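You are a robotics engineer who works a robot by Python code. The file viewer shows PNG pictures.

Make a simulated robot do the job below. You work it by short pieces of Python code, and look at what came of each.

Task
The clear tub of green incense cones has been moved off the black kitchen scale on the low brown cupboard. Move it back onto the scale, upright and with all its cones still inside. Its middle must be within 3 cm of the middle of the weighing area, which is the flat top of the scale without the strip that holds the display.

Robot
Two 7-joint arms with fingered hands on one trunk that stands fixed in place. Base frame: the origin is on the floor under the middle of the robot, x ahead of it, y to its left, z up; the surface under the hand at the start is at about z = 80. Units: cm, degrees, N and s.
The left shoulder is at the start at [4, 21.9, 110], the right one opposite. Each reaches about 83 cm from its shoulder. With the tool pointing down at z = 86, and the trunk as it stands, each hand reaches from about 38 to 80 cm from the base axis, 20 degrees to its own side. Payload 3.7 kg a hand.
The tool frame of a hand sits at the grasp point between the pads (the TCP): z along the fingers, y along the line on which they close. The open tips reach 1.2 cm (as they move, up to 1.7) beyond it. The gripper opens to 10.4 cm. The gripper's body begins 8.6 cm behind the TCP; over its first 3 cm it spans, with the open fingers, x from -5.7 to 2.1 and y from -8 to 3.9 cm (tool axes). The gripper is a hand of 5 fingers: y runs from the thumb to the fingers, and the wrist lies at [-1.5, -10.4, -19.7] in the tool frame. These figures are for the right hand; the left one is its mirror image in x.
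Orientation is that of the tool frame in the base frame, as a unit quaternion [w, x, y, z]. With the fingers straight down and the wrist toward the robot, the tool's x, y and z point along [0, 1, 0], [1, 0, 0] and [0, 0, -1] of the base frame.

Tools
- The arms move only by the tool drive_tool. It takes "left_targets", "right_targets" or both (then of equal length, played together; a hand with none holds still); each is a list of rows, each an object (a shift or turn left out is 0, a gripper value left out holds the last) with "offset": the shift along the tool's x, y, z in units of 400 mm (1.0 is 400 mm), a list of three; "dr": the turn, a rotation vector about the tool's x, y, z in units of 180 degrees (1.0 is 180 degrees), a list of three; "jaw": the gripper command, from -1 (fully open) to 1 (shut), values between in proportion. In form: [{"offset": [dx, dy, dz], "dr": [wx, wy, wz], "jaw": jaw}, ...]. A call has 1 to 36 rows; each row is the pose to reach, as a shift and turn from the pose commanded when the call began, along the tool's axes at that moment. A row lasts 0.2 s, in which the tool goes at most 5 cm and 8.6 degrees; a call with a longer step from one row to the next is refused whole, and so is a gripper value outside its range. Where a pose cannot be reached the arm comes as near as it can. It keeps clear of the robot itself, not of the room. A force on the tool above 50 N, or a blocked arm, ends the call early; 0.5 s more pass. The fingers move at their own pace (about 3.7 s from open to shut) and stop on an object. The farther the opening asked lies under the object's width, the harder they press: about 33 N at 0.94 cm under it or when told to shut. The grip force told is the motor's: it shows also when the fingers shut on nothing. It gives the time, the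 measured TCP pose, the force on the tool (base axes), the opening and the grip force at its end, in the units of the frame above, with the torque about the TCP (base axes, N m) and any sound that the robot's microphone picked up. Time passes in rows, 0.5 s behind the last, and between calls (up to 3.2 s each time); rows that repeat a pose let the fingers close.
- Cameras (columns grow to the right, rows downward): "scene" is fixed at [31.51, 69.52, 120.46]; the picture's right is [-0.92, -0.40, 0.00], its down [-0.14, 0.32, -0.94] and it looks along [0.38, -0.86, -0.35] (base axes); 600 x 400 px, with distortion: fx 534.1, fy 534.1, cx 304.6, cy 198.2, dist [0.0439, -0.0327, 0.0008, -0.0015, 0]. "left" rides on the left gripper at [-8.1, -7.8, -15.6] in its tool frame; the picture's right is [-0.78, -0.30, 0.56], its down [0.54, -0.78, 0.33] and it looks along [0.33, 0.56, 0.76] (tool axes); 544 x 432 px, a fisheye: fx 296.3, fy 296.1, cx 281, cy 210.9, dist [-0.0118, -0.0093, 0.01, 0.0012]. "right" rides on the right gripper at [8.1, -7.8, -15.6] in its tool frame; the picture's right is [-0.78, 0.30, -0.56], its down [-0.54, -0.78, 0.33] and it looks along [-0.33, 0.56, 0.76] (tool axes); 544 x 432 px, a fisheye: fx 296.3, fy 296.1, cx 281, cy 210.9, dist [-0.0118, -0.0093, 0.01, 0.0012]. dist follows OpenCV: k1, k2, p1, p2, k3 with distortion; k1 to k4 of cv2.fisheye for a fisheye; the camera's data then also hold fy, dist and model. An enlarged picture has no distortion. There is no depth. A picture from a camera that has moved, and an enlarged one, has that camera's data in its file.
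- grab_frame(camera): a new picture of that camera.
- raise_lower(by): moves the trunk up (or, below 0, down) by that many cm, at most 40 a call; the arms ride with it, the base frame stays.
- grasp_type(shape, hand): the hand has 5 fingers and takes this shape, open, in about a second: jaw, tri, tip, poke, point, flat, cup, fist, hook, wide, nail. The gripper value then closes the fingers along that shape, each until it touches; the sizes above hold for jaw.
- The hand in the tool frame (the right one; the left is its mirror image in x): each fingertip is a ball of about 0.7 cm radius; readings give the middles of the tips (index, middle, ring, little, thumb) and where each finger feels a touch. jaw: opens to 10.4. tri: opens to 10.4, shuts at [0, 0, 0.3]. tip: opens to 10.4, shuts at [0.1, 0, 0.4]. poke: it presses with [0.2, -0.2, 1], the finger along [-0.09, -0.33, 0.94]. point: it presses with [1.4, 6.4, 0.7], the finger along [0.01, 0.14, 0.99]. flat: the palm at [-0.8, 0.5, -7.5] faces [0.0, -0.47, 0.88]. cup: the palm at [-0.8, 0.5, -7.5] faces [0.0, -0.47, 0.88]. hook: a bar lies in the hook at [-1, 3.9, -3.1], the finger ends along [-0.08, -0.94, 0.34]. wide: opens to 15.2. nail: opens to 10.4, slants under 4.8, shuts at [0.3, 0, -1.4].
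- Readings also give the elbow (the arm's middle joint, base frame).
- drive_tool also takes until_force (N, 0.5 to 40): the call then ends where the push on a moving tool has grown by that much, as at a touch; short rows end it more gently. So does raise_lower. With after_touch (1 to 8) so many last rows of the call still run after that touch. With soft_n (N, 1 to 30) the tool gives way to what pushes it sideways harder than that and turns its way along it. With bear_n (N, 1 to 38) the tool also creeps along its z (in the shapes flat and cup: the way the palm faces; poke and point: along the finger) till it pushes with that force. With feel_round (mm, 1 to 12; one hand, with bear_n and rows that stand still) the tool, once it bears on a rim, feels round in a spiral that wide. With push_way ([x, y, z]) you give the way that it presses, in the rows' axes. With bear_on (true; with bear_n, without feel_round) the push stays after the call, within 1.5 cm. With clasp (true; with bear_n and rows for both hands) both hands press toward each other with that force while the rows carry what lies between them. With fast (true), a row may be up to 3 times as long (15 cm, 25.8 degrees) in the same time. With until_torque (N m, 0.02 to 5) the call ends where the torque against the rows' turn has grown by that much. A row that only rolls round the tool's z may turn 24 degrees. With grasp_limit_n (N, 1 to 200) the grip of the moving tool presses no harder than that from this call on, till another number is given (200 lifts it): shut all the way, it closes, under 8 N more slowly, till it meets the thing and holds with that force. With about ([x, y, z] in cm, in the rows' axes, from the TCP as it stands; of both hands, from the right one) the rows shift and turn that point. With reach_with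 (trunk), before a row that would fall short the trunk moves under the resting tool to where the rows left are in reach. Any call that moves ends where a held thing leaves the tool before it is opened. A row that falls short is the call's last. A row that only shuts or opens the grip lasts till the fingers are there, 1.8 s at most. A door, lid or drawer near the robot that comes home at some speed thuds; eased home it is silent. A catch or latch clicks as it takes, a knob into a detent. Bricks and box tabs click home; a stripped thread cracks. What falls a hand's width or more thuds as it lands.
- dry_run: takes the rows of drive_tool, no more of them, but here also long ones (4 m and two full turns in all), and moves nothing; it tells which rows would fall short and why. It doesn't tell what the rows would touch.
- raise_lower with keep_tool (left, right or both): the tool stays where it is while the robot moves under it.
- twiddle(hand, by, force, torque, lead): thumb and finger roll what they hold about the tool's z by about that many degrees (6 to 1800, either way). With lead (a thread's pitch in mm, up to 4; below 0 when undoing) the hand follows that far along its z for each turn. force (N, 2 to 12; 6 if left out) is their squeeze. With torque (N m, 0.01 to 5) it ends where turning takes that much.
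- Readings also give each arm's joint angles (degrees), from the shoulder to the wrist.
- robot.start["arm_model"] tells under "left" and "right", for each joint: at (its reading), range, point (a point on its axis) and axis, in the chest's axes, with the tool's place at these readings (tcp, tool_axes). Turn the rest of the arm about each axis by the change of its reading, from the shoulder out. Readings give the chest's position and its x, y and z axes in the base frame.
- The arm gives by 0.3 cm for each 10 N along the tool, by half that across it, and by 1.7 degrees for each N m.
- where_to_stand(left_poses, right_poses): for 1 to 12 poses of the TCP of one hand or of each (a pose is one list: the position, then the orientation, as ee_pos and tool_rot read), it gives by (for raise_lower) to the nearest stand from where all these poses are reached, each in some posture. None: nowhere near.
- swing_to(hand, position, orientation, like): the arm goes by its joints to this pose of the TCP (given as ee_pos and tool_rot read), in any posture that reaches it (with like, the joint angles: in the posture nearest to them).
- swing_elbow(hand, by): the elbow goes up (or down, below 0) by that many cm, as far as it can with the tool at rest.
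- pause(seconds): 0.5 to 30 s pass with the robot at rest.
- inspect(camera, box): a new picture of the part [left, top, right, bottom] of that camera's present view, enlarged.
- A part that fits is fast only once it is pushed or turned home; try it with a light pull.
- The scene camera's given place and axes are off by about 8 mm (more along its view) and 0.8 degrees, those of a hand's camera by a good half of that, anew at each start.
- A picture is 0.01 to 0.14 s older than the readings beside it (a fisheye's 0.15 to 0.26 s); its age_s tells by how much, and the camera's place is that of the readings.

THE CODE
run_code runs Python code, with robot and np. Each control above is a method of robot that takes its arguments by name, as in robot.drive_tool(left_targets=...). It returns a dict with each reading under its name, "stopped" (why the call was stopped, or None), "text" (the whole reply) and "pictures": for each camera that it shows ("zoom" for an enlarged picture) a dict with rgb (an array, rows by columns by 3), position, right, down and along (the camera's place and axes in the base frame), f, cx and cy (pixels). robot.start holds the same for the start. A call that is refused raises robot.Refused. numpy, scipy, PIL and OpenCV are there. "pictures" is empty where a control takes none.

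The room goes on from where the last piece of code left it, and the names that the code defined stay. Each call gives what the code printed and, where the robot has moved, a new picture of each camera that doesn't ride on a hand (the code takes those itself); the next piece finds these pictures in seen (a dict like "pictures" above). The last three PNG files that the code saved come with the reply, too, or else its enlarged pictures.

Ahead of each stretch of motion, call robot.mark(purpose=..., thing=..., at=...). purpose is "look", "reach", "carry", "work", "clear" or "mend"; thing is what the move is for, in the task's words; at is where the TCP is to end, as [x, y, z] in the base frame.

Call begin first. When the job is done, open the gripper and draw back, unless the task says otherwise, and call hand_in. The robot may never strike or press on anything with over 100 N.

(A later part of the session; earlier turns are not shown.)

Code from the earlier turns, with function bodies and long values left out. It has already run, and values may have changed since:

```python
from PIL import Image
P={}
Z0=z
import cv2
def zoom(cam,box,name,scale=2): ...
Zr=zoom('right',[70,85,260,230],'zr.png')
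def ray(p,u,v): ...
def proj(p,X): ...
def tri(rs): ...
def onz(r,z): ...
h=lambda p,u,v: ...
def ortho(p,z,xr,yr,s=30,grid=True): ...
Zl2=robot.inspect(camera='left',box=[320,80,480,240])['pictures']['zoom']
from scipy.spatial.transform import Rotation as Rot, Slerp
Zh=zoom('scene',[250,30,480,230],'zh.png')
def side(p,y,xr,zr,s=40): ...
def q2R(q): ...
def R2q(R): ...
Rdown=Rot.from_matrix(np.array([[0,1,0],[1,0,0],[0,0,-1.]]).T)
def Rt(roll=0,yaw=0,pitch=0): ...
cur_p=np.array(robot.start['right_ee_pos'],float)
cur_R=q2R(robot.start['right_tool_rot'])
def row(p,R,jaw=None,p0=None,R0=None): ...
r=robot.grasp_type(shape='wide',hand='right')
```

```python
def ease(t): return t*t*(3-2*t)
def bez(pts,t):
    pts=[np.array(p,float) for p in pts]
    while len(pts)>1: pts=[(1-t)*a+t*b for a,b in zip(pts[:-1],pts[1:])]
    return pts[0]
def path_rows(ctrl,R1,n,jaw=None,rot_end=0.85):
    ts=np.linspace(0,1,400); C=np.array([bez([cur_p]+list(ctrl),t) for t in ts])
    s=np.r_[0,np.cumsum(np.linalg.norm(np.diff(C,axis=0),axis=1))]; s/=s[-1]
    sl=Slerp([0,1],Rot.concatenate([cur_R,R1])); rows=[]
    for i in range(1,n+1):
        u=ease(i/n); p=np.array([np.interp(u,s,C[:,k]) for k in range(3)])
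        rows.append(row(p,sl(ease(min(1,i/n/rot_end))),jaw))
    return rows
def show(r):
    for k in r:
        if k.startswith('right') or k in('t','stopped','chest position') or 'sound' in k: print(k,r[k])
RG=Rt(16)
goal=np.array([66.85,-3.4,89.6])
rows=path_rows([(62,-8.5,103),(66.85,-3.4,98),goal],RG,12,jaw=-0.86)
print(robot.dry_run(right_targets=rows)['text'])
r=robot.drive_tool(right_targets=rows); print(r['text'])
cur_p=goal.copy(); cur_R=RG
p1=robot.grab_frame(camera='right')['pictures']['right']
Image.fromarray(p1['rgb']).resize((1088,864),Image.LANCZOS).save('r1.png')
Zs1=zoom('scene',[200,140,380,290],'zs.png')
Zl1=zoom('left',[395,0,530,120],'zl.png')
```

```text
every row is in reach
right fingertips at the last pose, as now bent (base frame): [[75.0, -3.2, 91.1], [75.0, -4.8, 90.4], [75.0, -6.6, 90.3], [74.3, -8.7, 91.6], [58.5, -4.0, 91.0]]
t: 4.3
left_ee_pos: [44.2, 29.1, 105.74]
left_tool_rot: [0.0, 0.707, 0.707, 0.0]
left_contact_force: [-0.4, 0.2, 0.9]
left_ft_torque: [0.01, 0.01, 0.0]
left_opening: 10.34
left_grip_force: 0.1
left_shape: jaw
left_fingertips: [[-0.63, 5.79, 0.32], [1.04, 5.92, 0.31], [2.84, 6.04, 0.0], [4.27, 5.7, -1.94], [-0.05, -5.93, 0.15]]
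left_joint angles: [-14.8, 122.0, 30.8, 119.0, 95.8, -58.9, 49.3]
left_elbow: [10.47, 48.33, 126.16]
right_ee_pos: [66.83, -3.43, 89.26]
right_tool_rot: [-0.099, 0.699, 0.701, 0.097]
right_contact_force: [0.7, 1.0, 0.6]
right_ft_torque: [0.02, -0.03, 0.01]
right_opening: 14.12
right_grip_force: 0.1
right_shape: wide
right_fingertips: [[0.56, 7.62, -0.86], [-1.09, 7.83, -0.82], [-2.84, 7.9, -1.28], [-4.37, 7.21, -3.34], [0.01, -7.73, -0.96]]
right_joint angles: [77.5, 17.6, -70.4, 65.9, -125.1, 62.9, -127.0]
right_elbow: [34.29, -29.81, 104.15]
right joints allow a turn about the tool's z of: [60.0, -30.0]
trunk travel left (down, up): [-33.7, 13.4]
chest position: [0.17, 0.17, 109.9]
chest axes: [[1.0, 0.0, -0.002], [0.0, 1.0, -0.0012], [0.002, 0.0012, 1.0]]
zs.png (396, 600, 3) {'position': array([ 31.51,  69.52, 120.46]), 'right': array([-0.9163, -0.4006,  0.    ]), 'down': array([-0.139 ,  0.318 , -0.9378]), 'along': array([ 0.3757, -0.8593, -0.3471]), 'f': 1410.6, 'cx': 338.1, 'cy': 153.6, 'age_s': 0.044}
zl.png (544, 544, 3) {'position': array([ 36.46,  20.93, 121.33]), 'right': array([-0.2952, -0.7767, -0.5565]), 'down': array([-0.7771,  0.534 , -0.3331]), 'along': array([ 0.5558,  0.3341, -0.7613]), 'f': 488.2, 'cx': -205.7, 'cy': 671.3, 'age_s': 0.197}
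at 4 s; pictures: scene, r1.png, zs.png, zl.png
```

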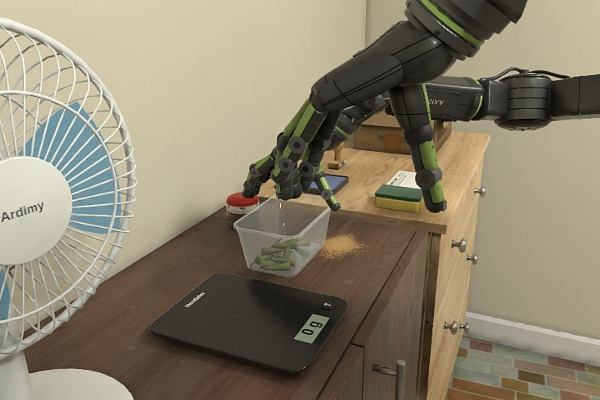

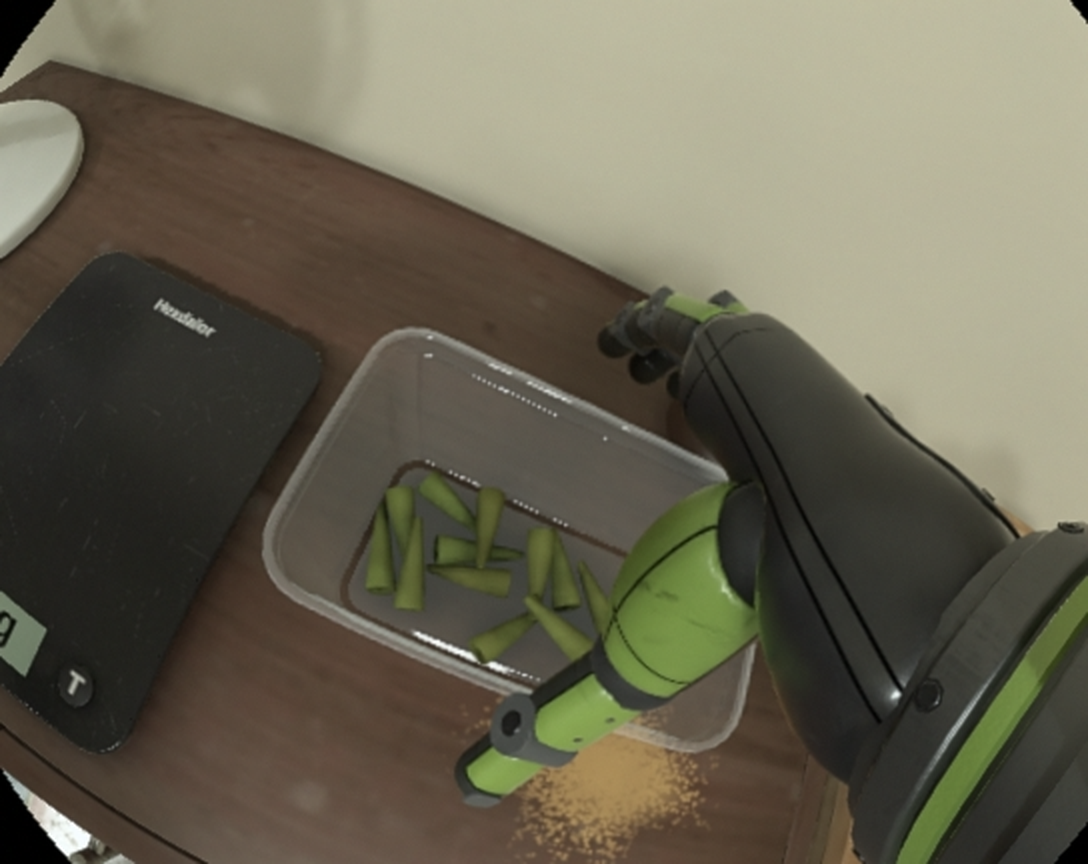

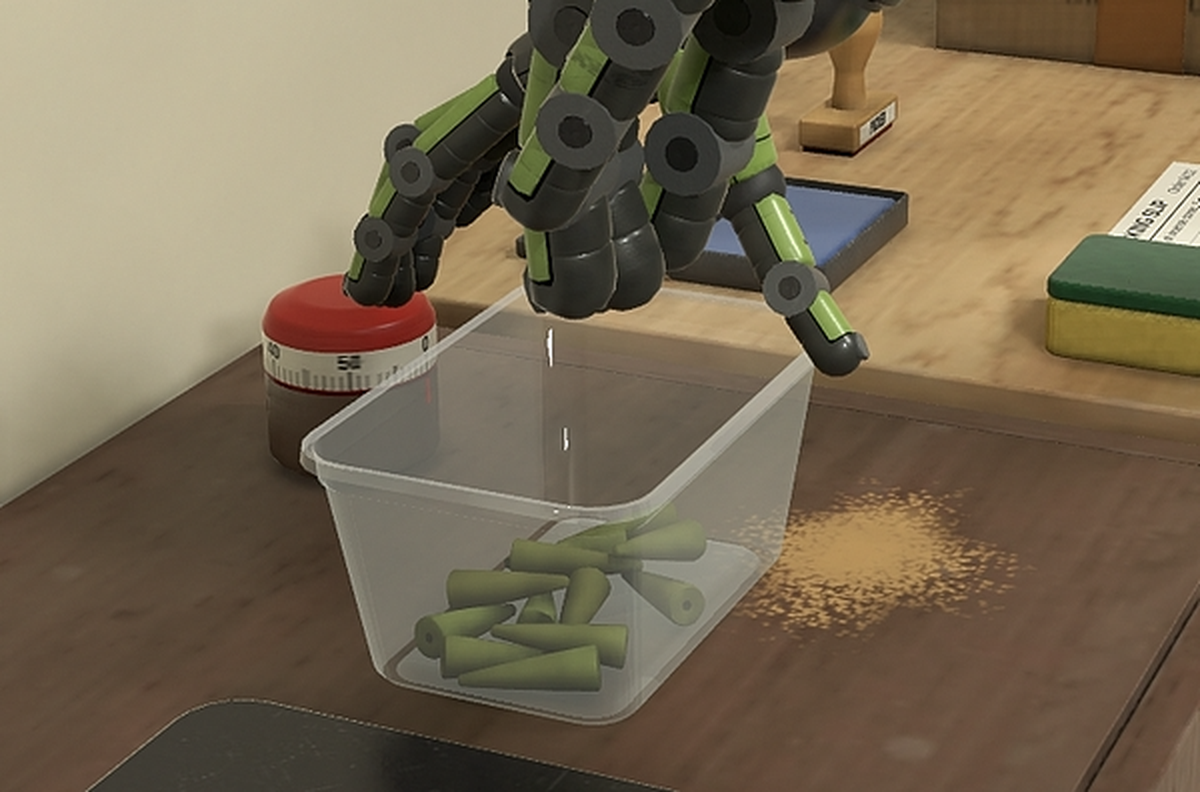

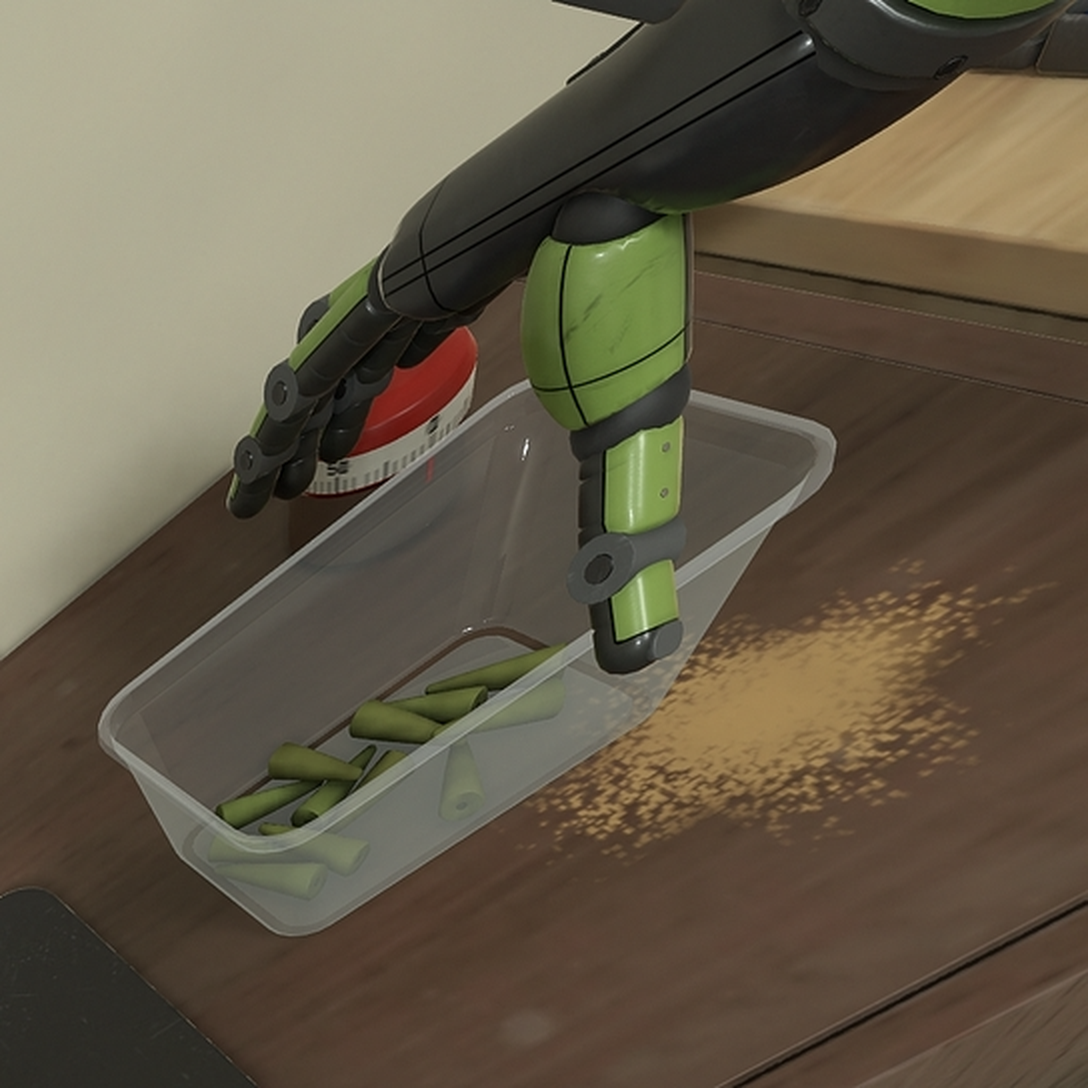

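```python
def tips(r,hand='right'):
    return (np.array(r[hand+'_ee_pos'])+q2R(r[hand+'_tool_rot']).apply(np.array(r[hand+'_fingertips']))).round(2)
T=tips(r); print(T)
print('thumb',tri([h(Zs1,838,352),h(Zl1,630,643),h(p1,480,780)]))
print('index',tri([h(Zs1,368,283),h(Zl1,248,497),h(p1,617,340)]))
Image.fromarray(ortho(p1,88.2,(56,78),(-16,10),35)).save('o1.png')
Image.fromarray(side(Zs1,-3.5,(55,79),(85,101),45)).save('side.png')
```

```text
[[74.45 -3.1  90.22]
 [74.67 -4.68 89.73]
 [74.74 -6.49 89.69]
 [74.06 -8.53 91.25]
 [59.1  -3.71 90.2 ]]
thumb (array([58.44, -3.5 , 90.36]), [0.19, 0.2, 0.07])
index (array([73.91, -2.9 , 90.52]), [0.17, 0.1, 0.18])
at 4 s; pictures: o1.png, side.png
```

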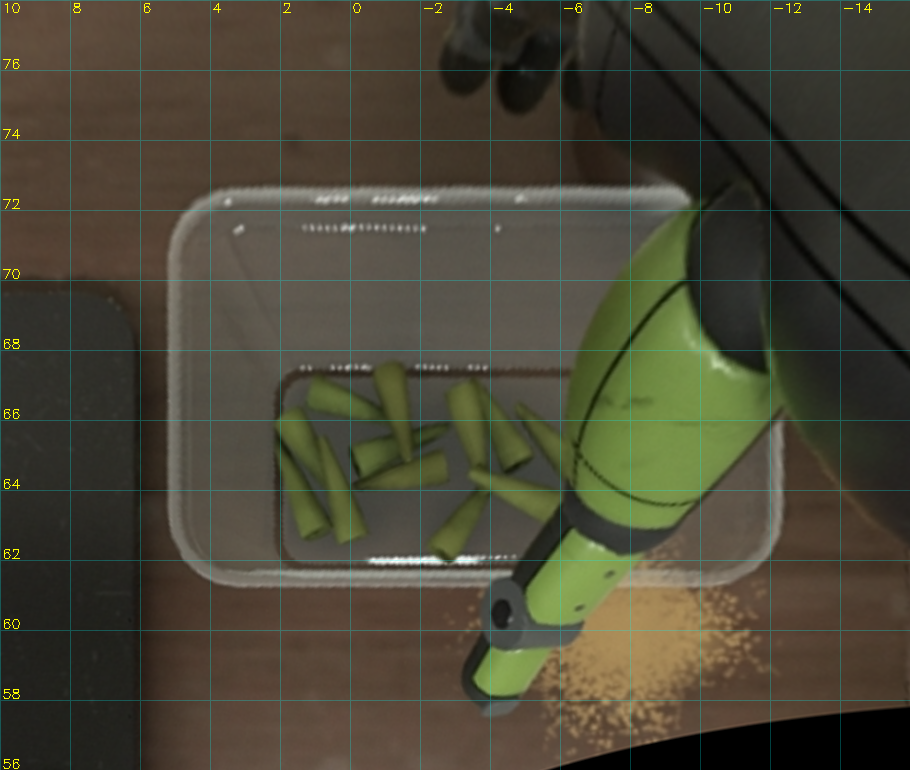

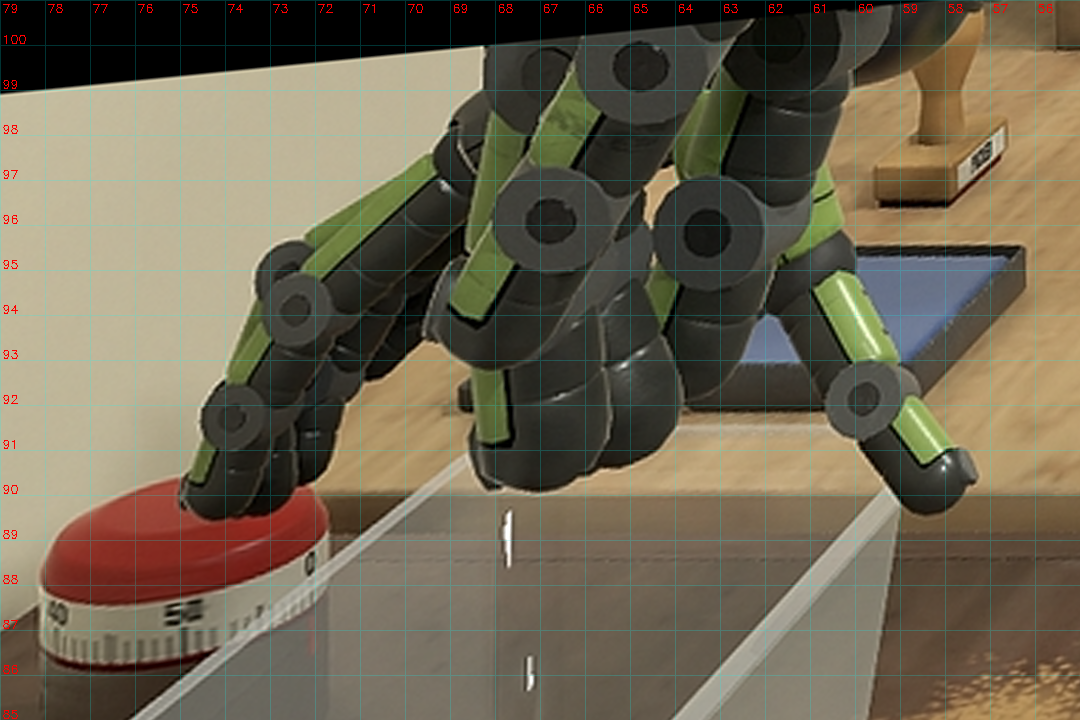

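```python
def overlay(p,pts,sc=2,rad=0.7):
    im=np.array(Image.fromarray(p['rgb']).resize((p['rgb'].shape[1]*sc,p['rgb'].shape[0]*sc),Image.LANCZOS))
    for X in pts:
        d=X-p['position']; d/=np.linalg.norm(d); a=np.cross(d,[0,0,1.]); a/=np.linalg.norm(a); b=np.cross(d,a)
        c=proj(p,[X+rad*(np.cos(t)*a+np.sin(t)*b) for t in np.linspace(0,6.283,30)])*sc+(sc-1)/2
        cv2.polylines(im,[np.round(c).astype(np.int32)],True,(255,0,255),1)
    return im
Zr1=robot.inspect(camera='right',box=[170,135,400,420])['pictures']['zoom']
Image.fromarray(overlay(Zr1,T)).save('a.png')
Image.fromarray(overlay(Zl1,T)).save('b.png')
Image.fromarray(overlay(Zs1,np.vstack([T,tips(r,'left')]))).save('c.png')
print(p1['position'], np.array(r['right_ee_pos'])+q2R(r['right_tool_rot']).apply([8.1,-7.8,-15.6]))
```

```text
[ 5.8940e+01 -2.0000e-02  1.0653e+02] [5.90603767e+01 4.96819894e-02 1.06503398e+02]
at 4 s; pictures: a.png, b.png, c.png
```

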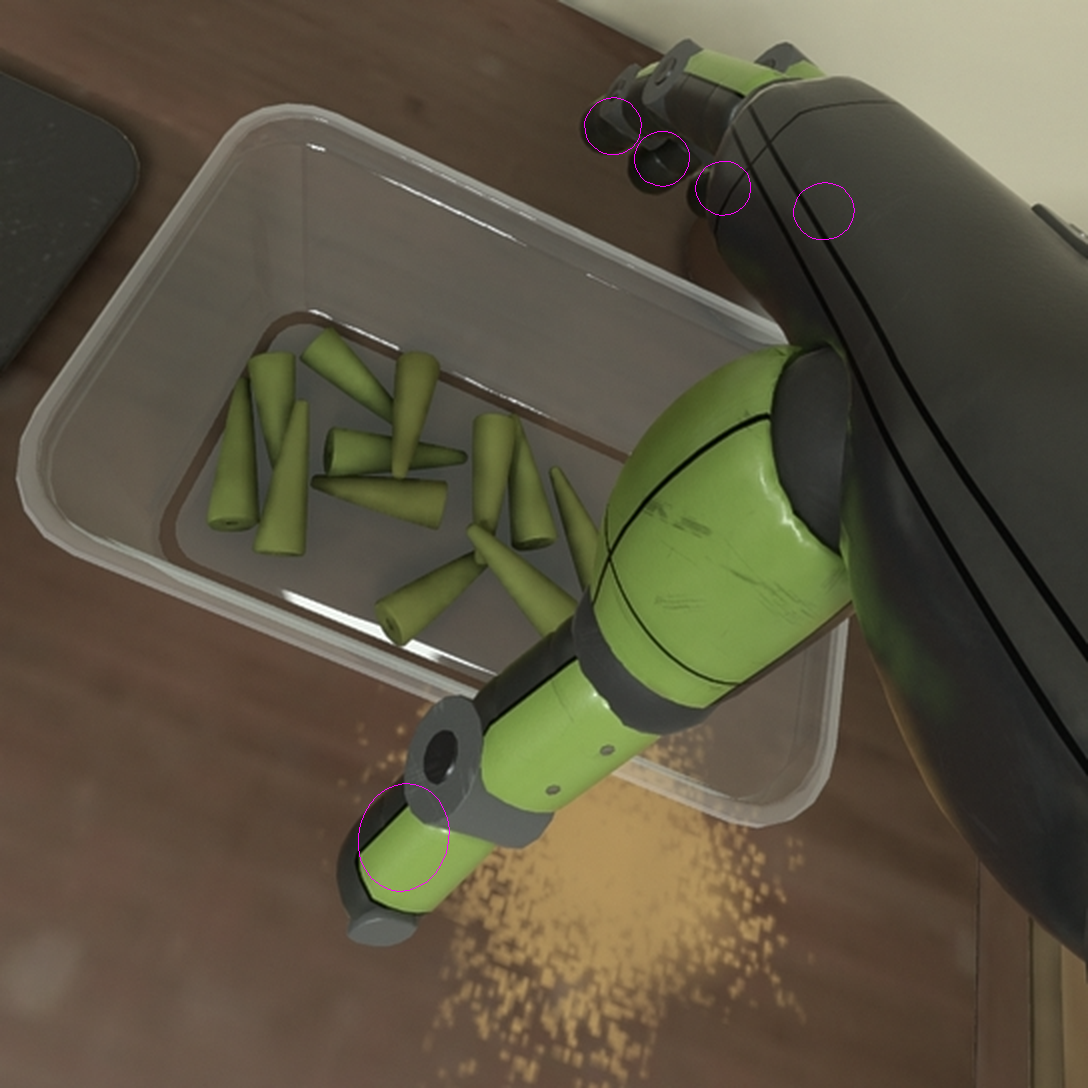

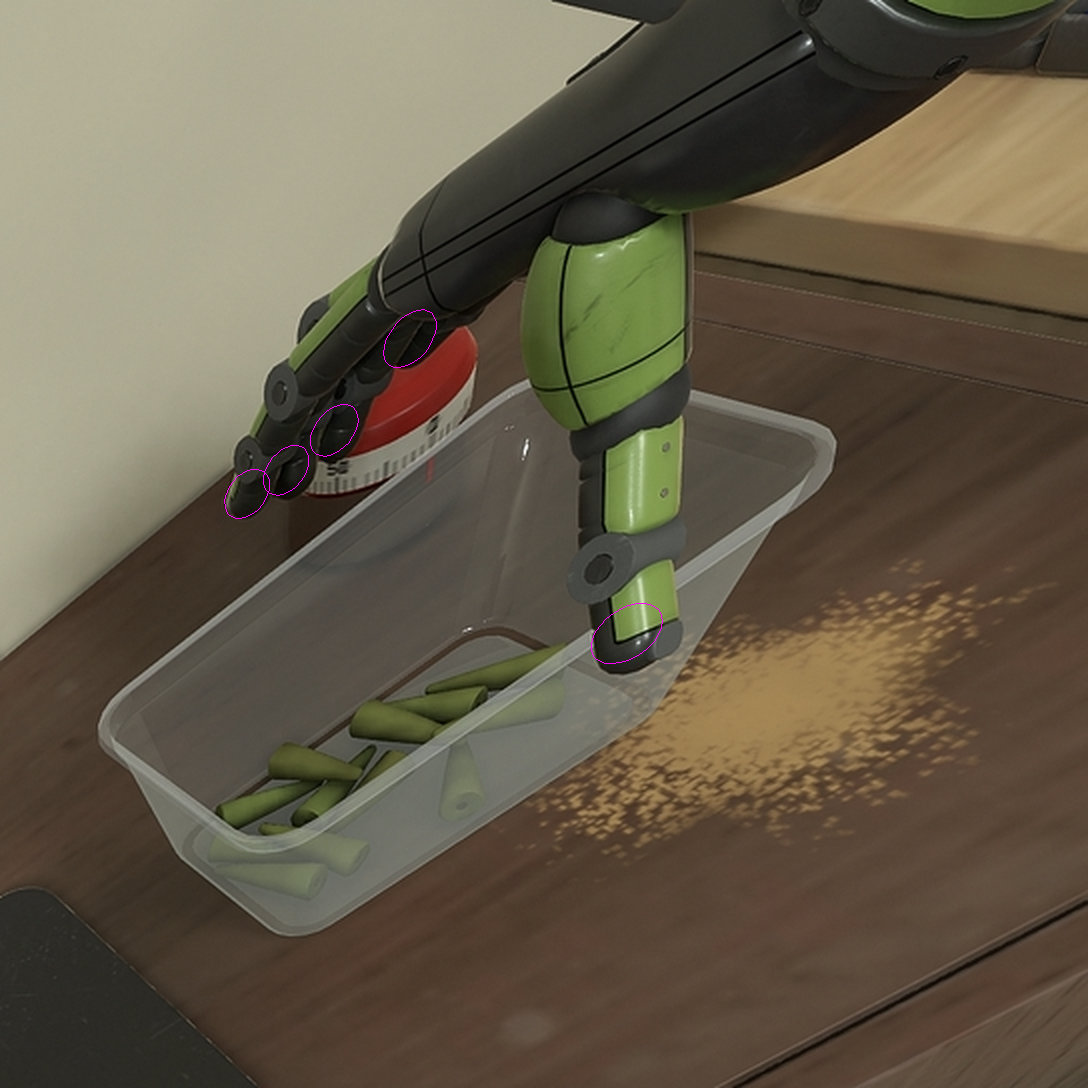

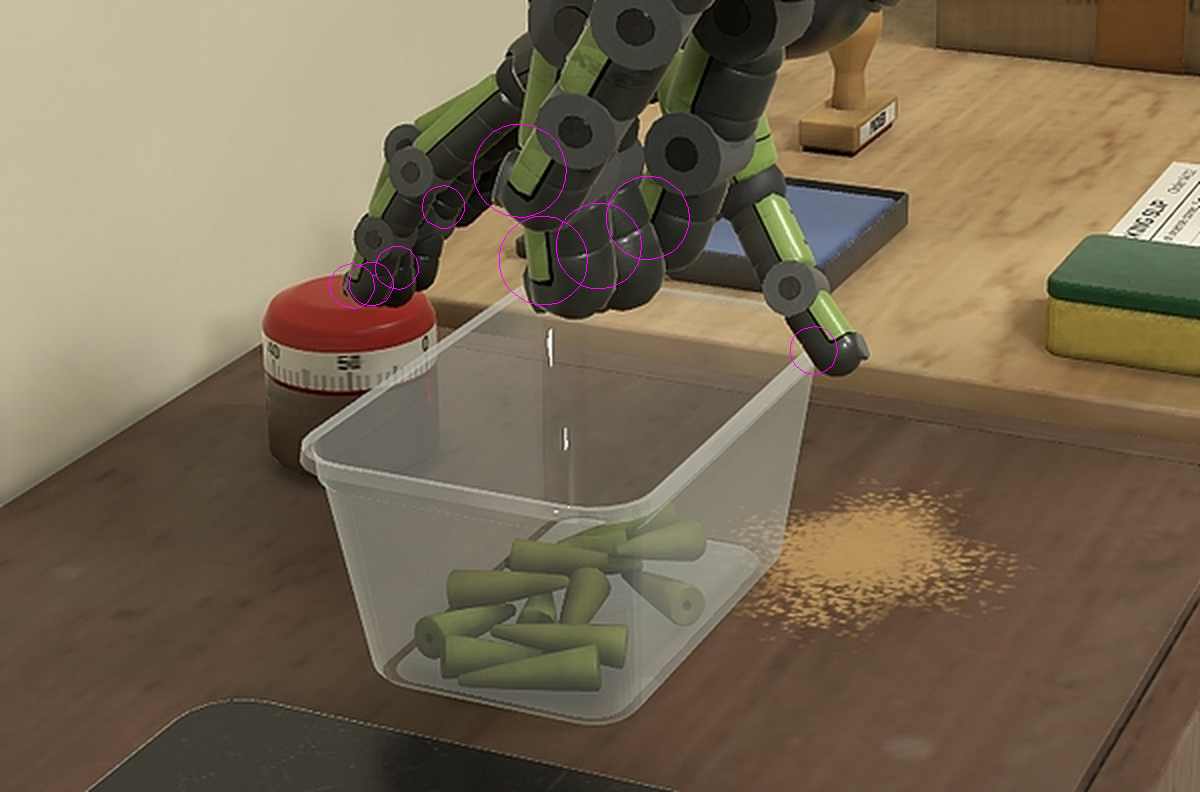

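```python
goal=np.array([66.95,-3.35,87.45])
robot.mark(purpose='reach',thing='clear tub of green incense cones',at=goal.tolist())
rows=[row(cur_p+(goal-cur_p)*u,RG,j) for u,j in [(0.35,-0.82),(0.8,-0.78),(1,-0.74)]]+[row(goal,RG,1.0)]
r=robot.drive_tool(right_targets=rows,grasp_limit_n=8); print(r['text'])
cur_p=goal.copy()
print(tips(r))
Zr2=zoom('right',[120,135,400,420],'zr.png')
Zs2=zoom('scene',[200,140,380,290],'zs.png')
Zl2b=zoom('left',[395,0,530,120],'zl.png')
```

```text
t: 7.7
left_ee_pos: [44.19, 29.1, 105.75]
left_tool_rot: [0.0, 0.707, 0.707, 0.0]
left_contact_force: [0.6, 0.3, -0.2]
left_ft_torque: [0.01, 0.01, 0.01]
left_opening: 10.34
left_grip_force: 0.1
left_shape: jaw
left_fingertips: [[-0.63, 5.79, 0.32], [1.04, 5.92, 0.31], [2.84, 6.04, 0.0], [4.27, 5.7, -1.94], [-0.05, -5.93, 0.15]]
left_joint angles: [-14.9, 122.0, 30.8, 119.0, 95.8, -58.9, 49.3]
left_elbow: [10.47, 48.33, 126.16]
right_ee_pos: [66.92, -3.56, 87.5]
right_tool_rot: [-0.099, 0.7, 0.701, 0.097]
right_contact_force: [0.5, 0.2, 2.6]
right_ft_torque: [-0.05, 0.11, 0.02]
right_opening: 10.79
right_grip_force: 8.0
right_shape: wide
right_fingertips: [[0.56, 5.86, 0.26], [-1.09, 5.35, 0.38], [-2.82, 5.43, 0.02], [-4.25, 5.49, -1.85], [0.24, -6.57, -0.13]]
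right_touch: [[0.61, 5.42, -0.42], [-0.98, 5.15, -0.39], [-2.63, 5.04, -0.86], [-4.27, 5.03, -1.83], [0.09, -5.92, -0.35]]
right_joint angles: [76.1, 17.0, -71.0, 64.4, -125.6, 61.0, -127.3]
right_elbow: [34.28, -29.12, 103.17]
right joints allow a turn about the tool's z of: [60.0, -30.0]
trunk travel left (down, up): [-33.7, 13.4]
chest position: [0.14, 0.17, 109.9]
chest axes: [[1.0, 0.0, -0.0017], [0.0, 1.0, -0.0012], [0.0017, 0.0012, 1.0]]
[[72.78 -2.94 87.39]
 [72.27 -4.49 86.82]
 [72.35 -6.26 86.69]
 [72.42 -8.14 88.1 ]
 [60.35 -3.38 87.71]]
zr.png (544, 544, 3) {'position': array([5.928e+01, 7.000e-02, 1.048e+02]), 'right': array([ 0.2997, -0.8983,  0.3214]), 'down': array([-0.7768, -0.4254, -0.4644]), 'along': array([ 0.5539, -0.1104, -0.8252]), 'f': 419.3, 'cx': 321.8, 'cy': 124.2, 'age_s': 0.192}
zs.png (396, 600, 3) {'position': array([ 31.51,  69.52, 120.46]), 'right': array([-0.9163, -0.4006,  0.    ]), 'down': array([-0.139 ,  0.318 , -0.9378]), 'along': array([ 0.3757, -0.8593, -0.3471]), 'f': 1410.6, 'cx': 338.1, 'cy': 153.6, 'age_s': 0.052}
zl.png (544, 544, 3) {'position': array([ 36.44,  20.92, 121.34]), 'right': array([-0.2951, -0.7767, -0.5565]), 'down': array([-0.7769,  0.5341, -0.3333]), 'along': array([ 0.556 ,  0.334 , -0.7611]), 'f': 488.2, 'cx': -205.7, 'cy': 671.3, 'age_s': 0.206}
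at 8 s; pictures: scene, zr.png, zs.png, zl.png
```

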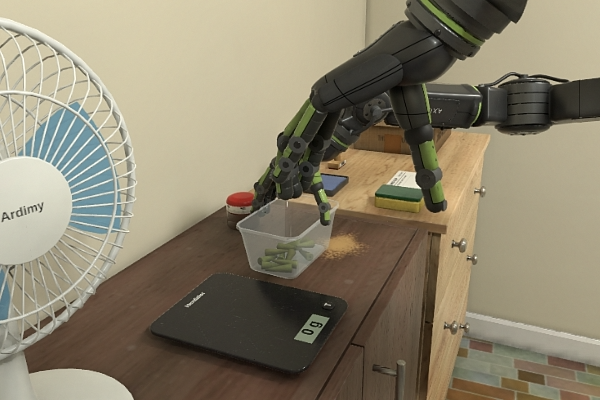

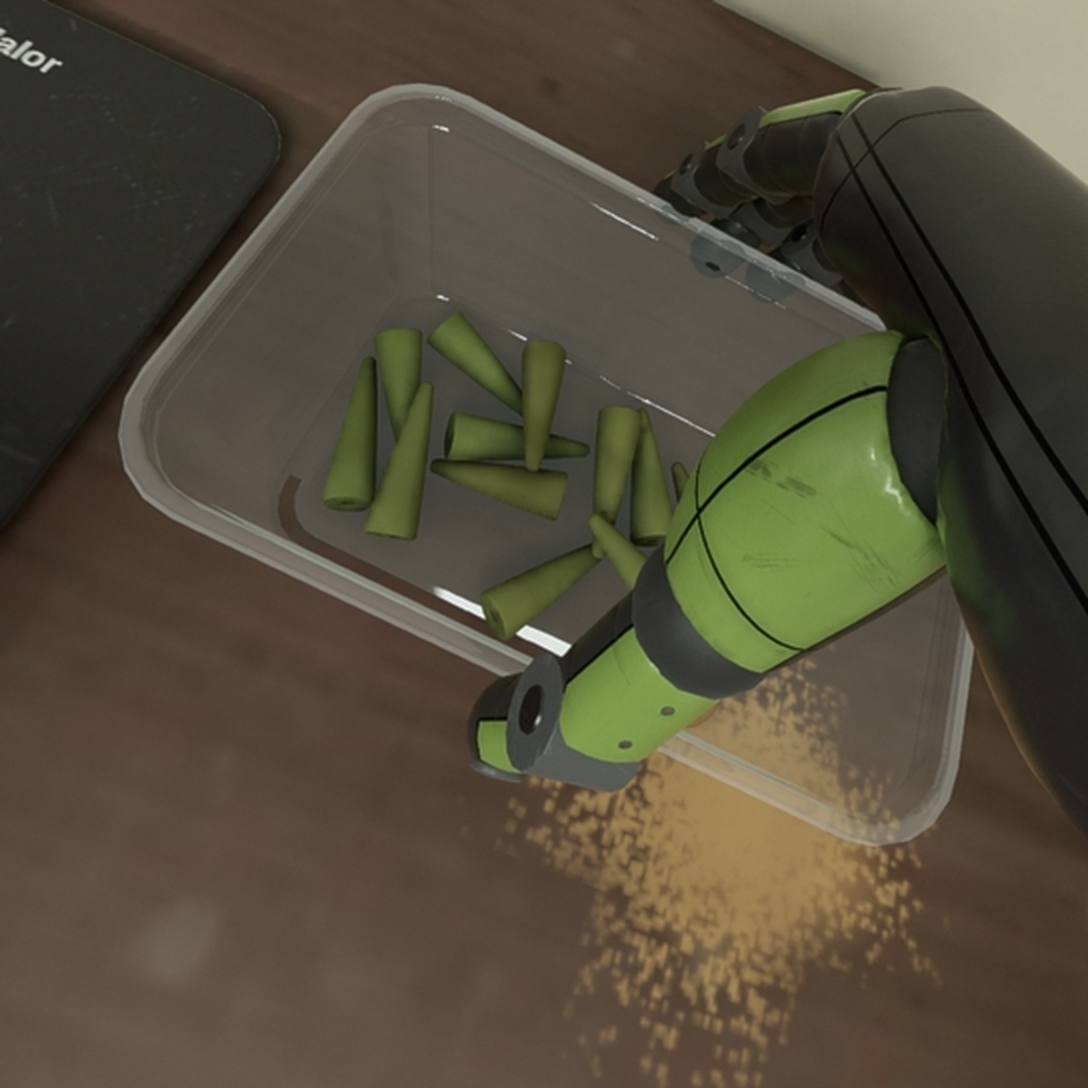

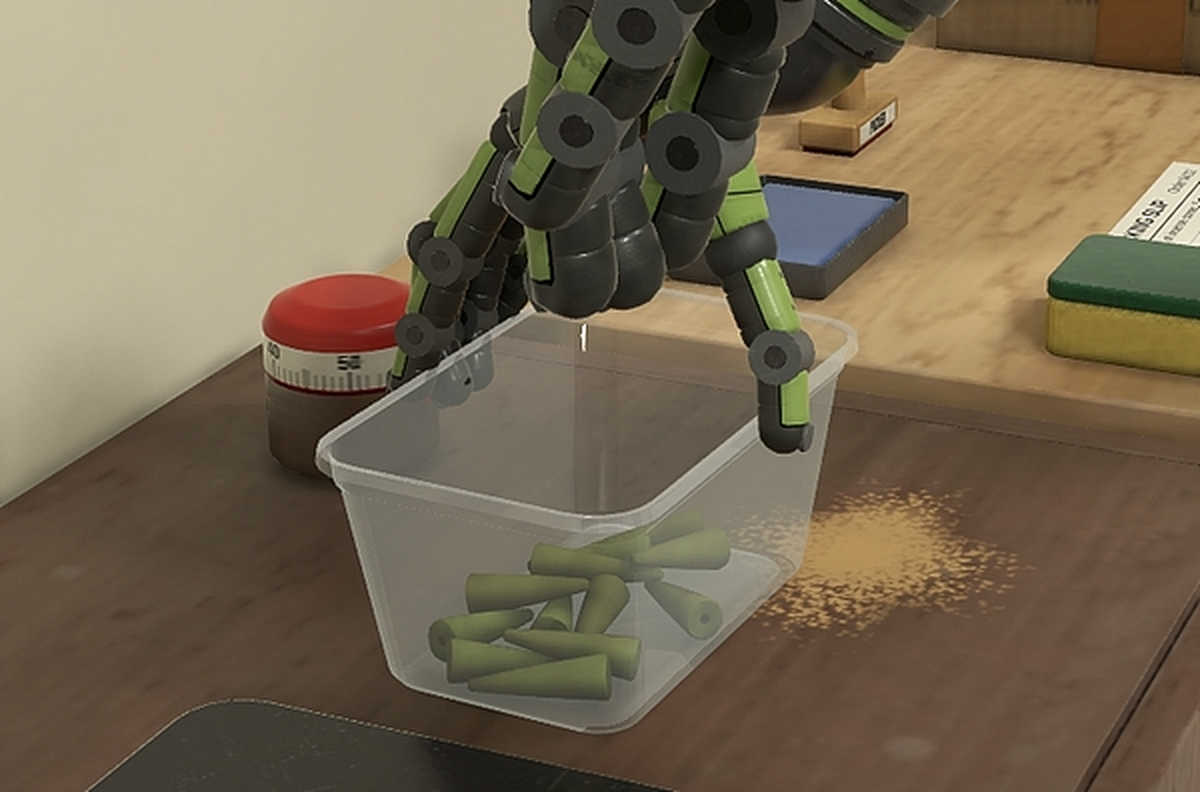

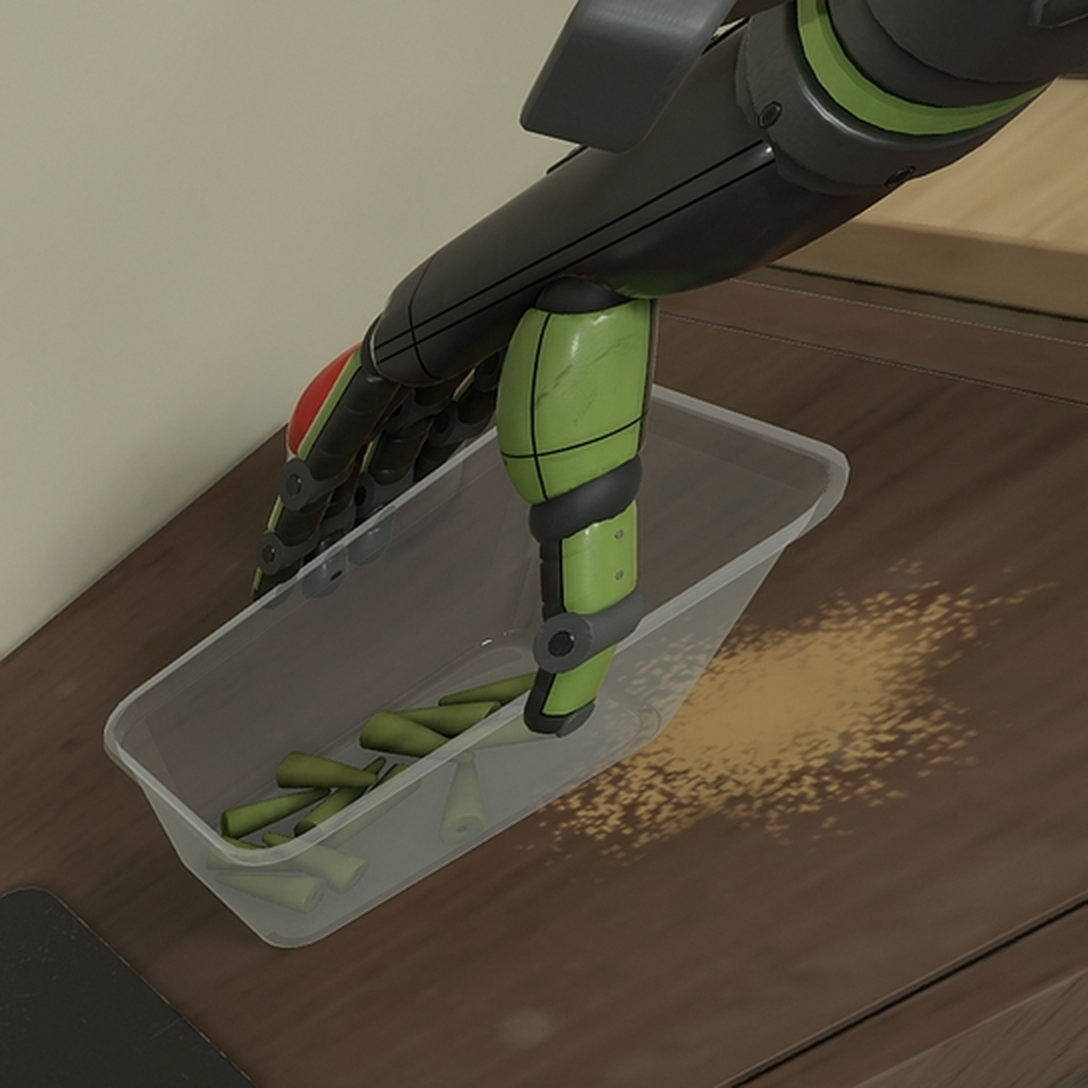

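```python
robot.mark(purpose='carry',thing='clear tub of green incense cones',at=[65.2,16.7,89.5])
goal=np.array([66.85,-2.2,91.9])
rows=path_rows([(66.95,-3.35,90.5),goal],RG,6)
print(robot.dry_run(right_targets=rows+[row((65.4,14,92.6),RG),row((65.2,16.8,91),RG),row((65.2,16.8,89.2),RG)])['text'])
r=robot.drive_tool(right_targets=rows); show(r)
cur_p=goal.copy()
Zr3=zoom('right',[120,135,400,420],'zr.png')
Zs3=zoom('scene',[200,140,380,290],'zs.png')
Zl3=zoom('left',[395,0,530,120],'zl.png')
```

```text
every row is in reach
right fingertips at the last pose, as now bent (base frame): [[71.1, 17.4, 89.1], [70.6, 15.8, 88.5], [70.6, 14.1, 88.4], [70.7, 12.1, 89.7], [58.7, 16.9, 89.3]]
stopped None
t 9.2
right_ee_pos [66.78, -2.21, 91.72]
right_tool_rot [-0.098, 0.699, 0.701, 0.098]
right_contact_force [1.1, -1.1, 0.2]
right_ft_torque [-0.02, -0.02, 0.02]
right_opening 10.97
right_grip_force 8.3
right_shape wide
right_fingertips [[0.66, 5.8, 0.13], [-1.16, 5.33, 0.43], [-2.84, 5.38, 0.11], [-4.25, 5.46, -1.74], [0.06, -6.62, -0.26]]
right_touch [[0.71, 5.26, -0.29], [-0.98, 5.12, -0.32], [-2.67, 5.02, -0.77], [-4.31, 4.87, -1.55], [0.0, -6.03, -0.4]]
right_joint angles [79.5, 15.5, -68.8, 64.8, -124.9, 65.8, -127.1]
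right_elbow [34.61, -28.74, 105.21]
right joints allow a turn about the tool's z of [60.0, -30.0]
chest position [0.17, 0.18, 109.88]
zr.png (544, 544, 3) {'position': array([ 59.01,   1.19, 108.93]), 'right': array([ 0.2981, -0.8989,  0.3214]), 'down': array([-0.7759, -0.4242, -0.4669]), 'along': array([ 0.5559, -0.1102, -0.8239]), 'f': 419.3, 'cx': 321.8, 'cy': 124.2, 'age_s': 0.182}
zs.png (396, 600, 3) {'position': array([ 31.51,  69.52, 120.46]), 'right': array([-0.9163, -0.4006,  0.    ]), 'down': array([-0.139 ,  0.318 , -0.9378]), 'along': array([ 0.3757, -0.8593, -0.3471]), 'f': 1410.6, 'cx': 338.1, 'cy': 153.6, 'age_s': 0.042}
zl.png (544, 544, 3) {'position': array([ 36.45,  20.93, 121.34]), 'right': array([-0.2951, -0.7767, -0.5565]), 'down': array([-0.777 ,  0.534 , -0.3333]), 'along': array([ 0.5559,  0.3341, -0.7612]), 'f': 488.2, 'cx': -205.7, 'cy': 671.3, 'age_s': 0.196}
at 9 s; pictures: scene, zr.png, zs.png, zl.png
```

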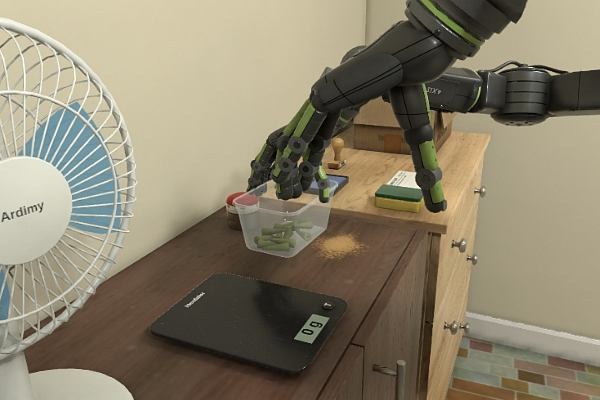

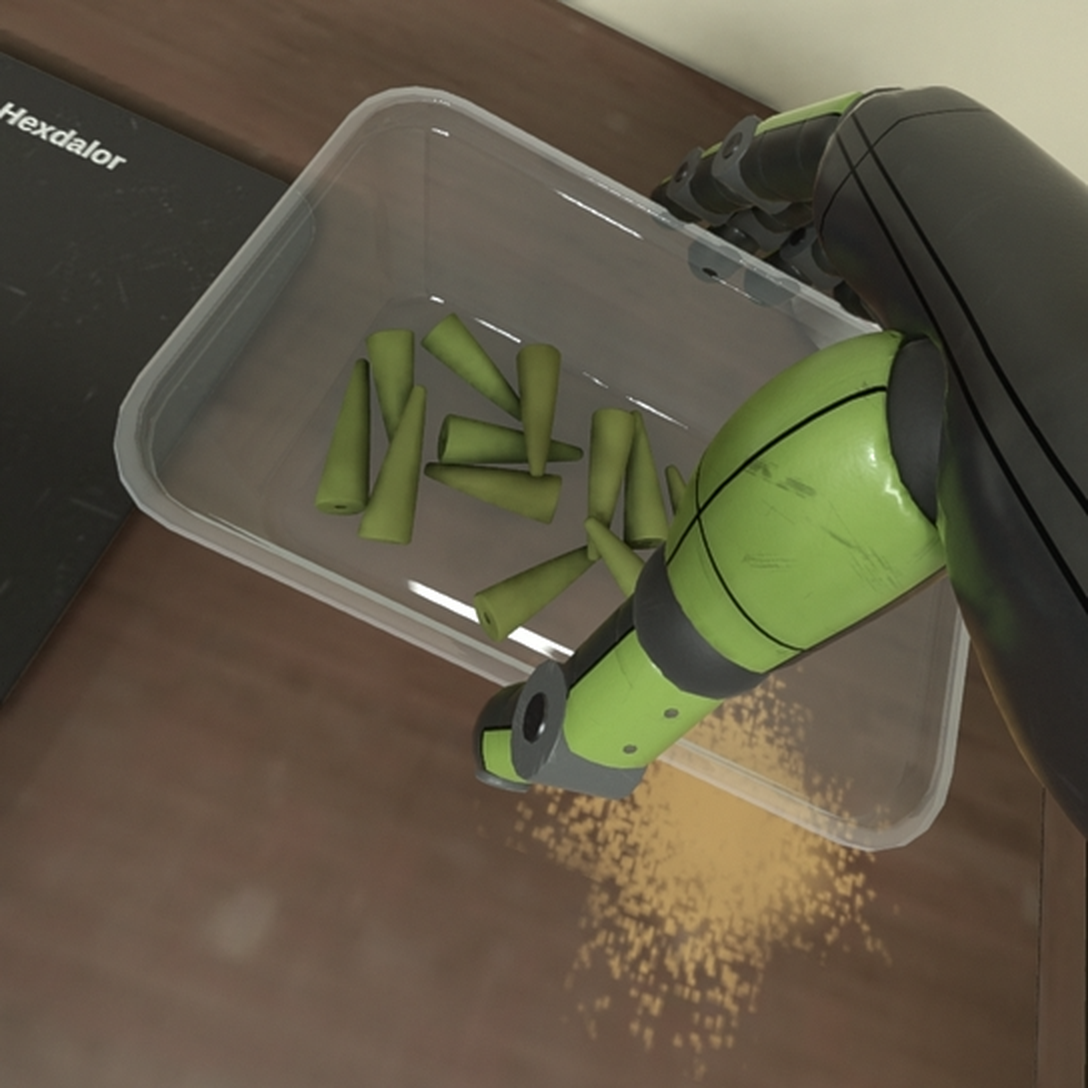

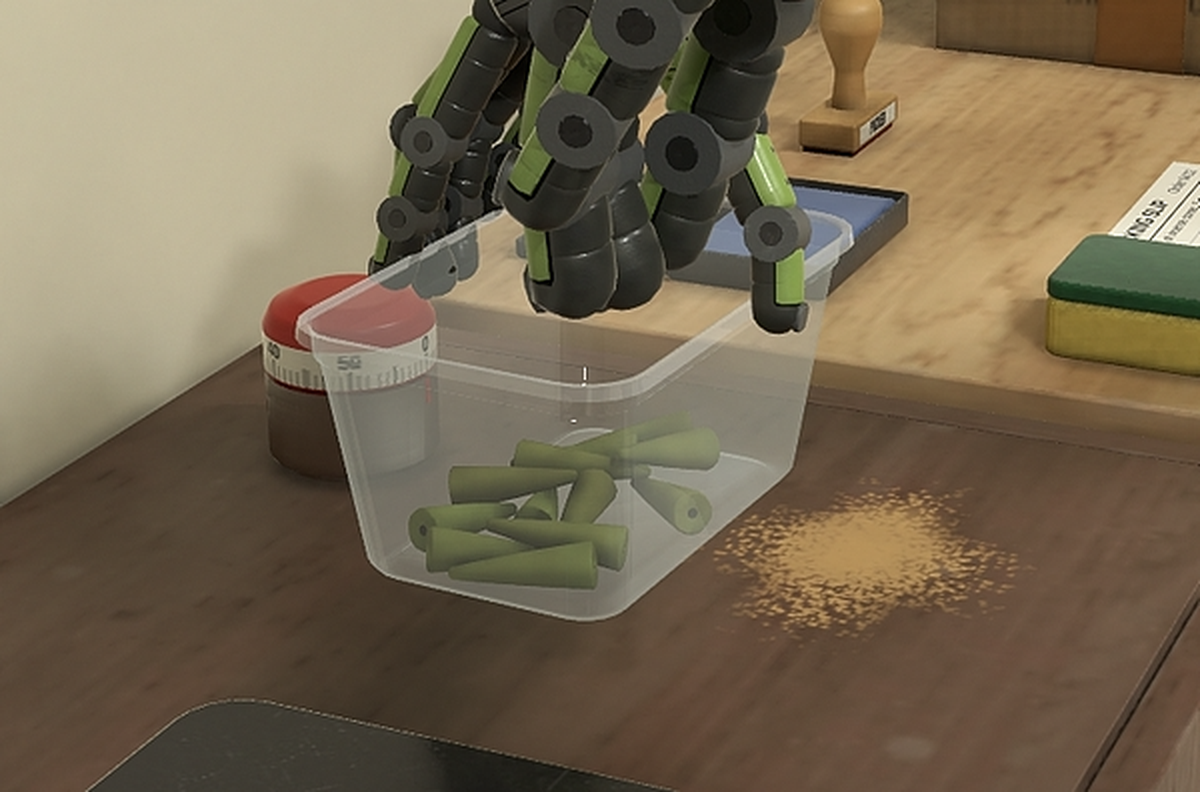

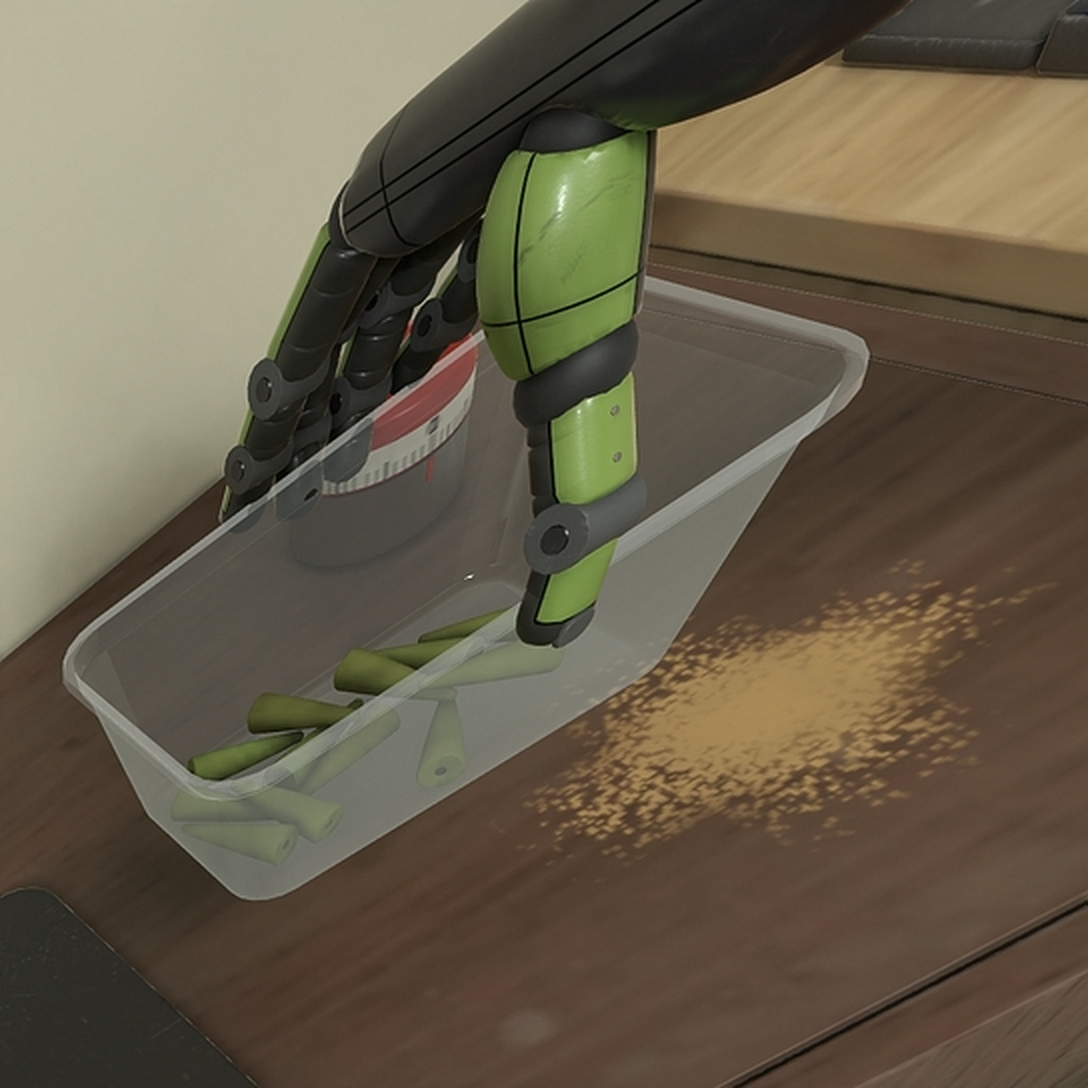

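```python
goal=np.array([65.3,16.7,90.6])
rows=path_rows([(66.5,3,94),(65.3,16.7,94),goal],RG,13)
print(robot.dry_run(right_targets=rows)['text'])
r=robot.drive_tool(right_targets=rows); show(r)
cur_p=goal.copy()
Zr4=zoom('right',[120,135,400,420],'zr.png')
Zs4=zoom('scene',[135,200,375,390],'zs.png')
Zl4=zoom('left',[310,50,490,240],'zl.png')
```

```text
every row is in reach
right fingertips at the last pose, as now bent (base frame): [[71.1, 17.3, 90.5], [70.6, 15.7, 89.9], [70.7, 14.0, 89.7], [70.7, 12.1, 91.0], [58.7, 16.7, 90.8]]
stopped None
t 12.1
right_ee_pos [65.3, 16.51, 90.52]
right_tool_rot [-0.099, 0.699, 0.701, 0.097]
right_contact_force [0.0, -0.1, -0.3]
right_ft_torque [0.01, 0.01, 0.01]
right_opening 11.01
right_grip_force 8.1
right_shape wide
right_fingertips [[0.64, 5.9, 0.24], [-1.16, 5.33, 0.43], [-2.84, 5.24, 0.14], [-4.26, 5.3, -1.67], [0.06, -6.62, -0.26]]
right_touch [[0.54, 5.12, -0.36], [-0.94, 4.96, -0.26], [-2.64, 5.01, -0.86], [-4.33, 4.95, -1.59], [-0.05, -5.99, -0.42]]
right_joint angles [87.5, -16.4, -83.8, 32.1, -118.3, 56.9, -120.4]
right_elbow [33.67, -11.09, 108.73]
right joints allow a turn about the tool's z of [10.0, -30.0]
chest position [0.17, 0.27, 109.8]
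zr.png (544, 544, 3) {'position': array([ 57.65,  20.02, 107.59]), 'right': array([ 0.2975, -0.8987,  0.3223]), 'down': array([-0.7763, -0.4242, -0.4664]), 'along': array([ 0.5558, -0.1114, -0.8238]), 'f': 419.3, 'cx': 321.8, 'cy': 124.2, 'age_s': 0.195}
zs.png (396, 600, 3) {'position': array([ 31.51,  69.52, 120.46]), 'right': array([-0.9163, -0.4006,  0.    ]), 'down': array([-0.139 ,  0.318 , -0.9378]), 'along': array([ 0.3757, -0.8593, -0.3471]), 'f': 1119.0, 'cx': 402.9, 'cy': -3.7, 'age_s': 0.022}
zl.png (544, 544, 3) {'position': array([ 36.46,  20.9 , 121.33]), 'right': array([-0.2952, -0.7764, -0.5568]), 'down': array([-0.777 ,  0.5342, -0.3329]), 'along': array([ 0.5558,  0.3344, -0.7611]), 'f': 605.8, 'cx': -60.1, 'cy': 467.8, 'age_s': 0.209}
at 12 s; pictures: scene, zr.png, zs.png, zl.png
```

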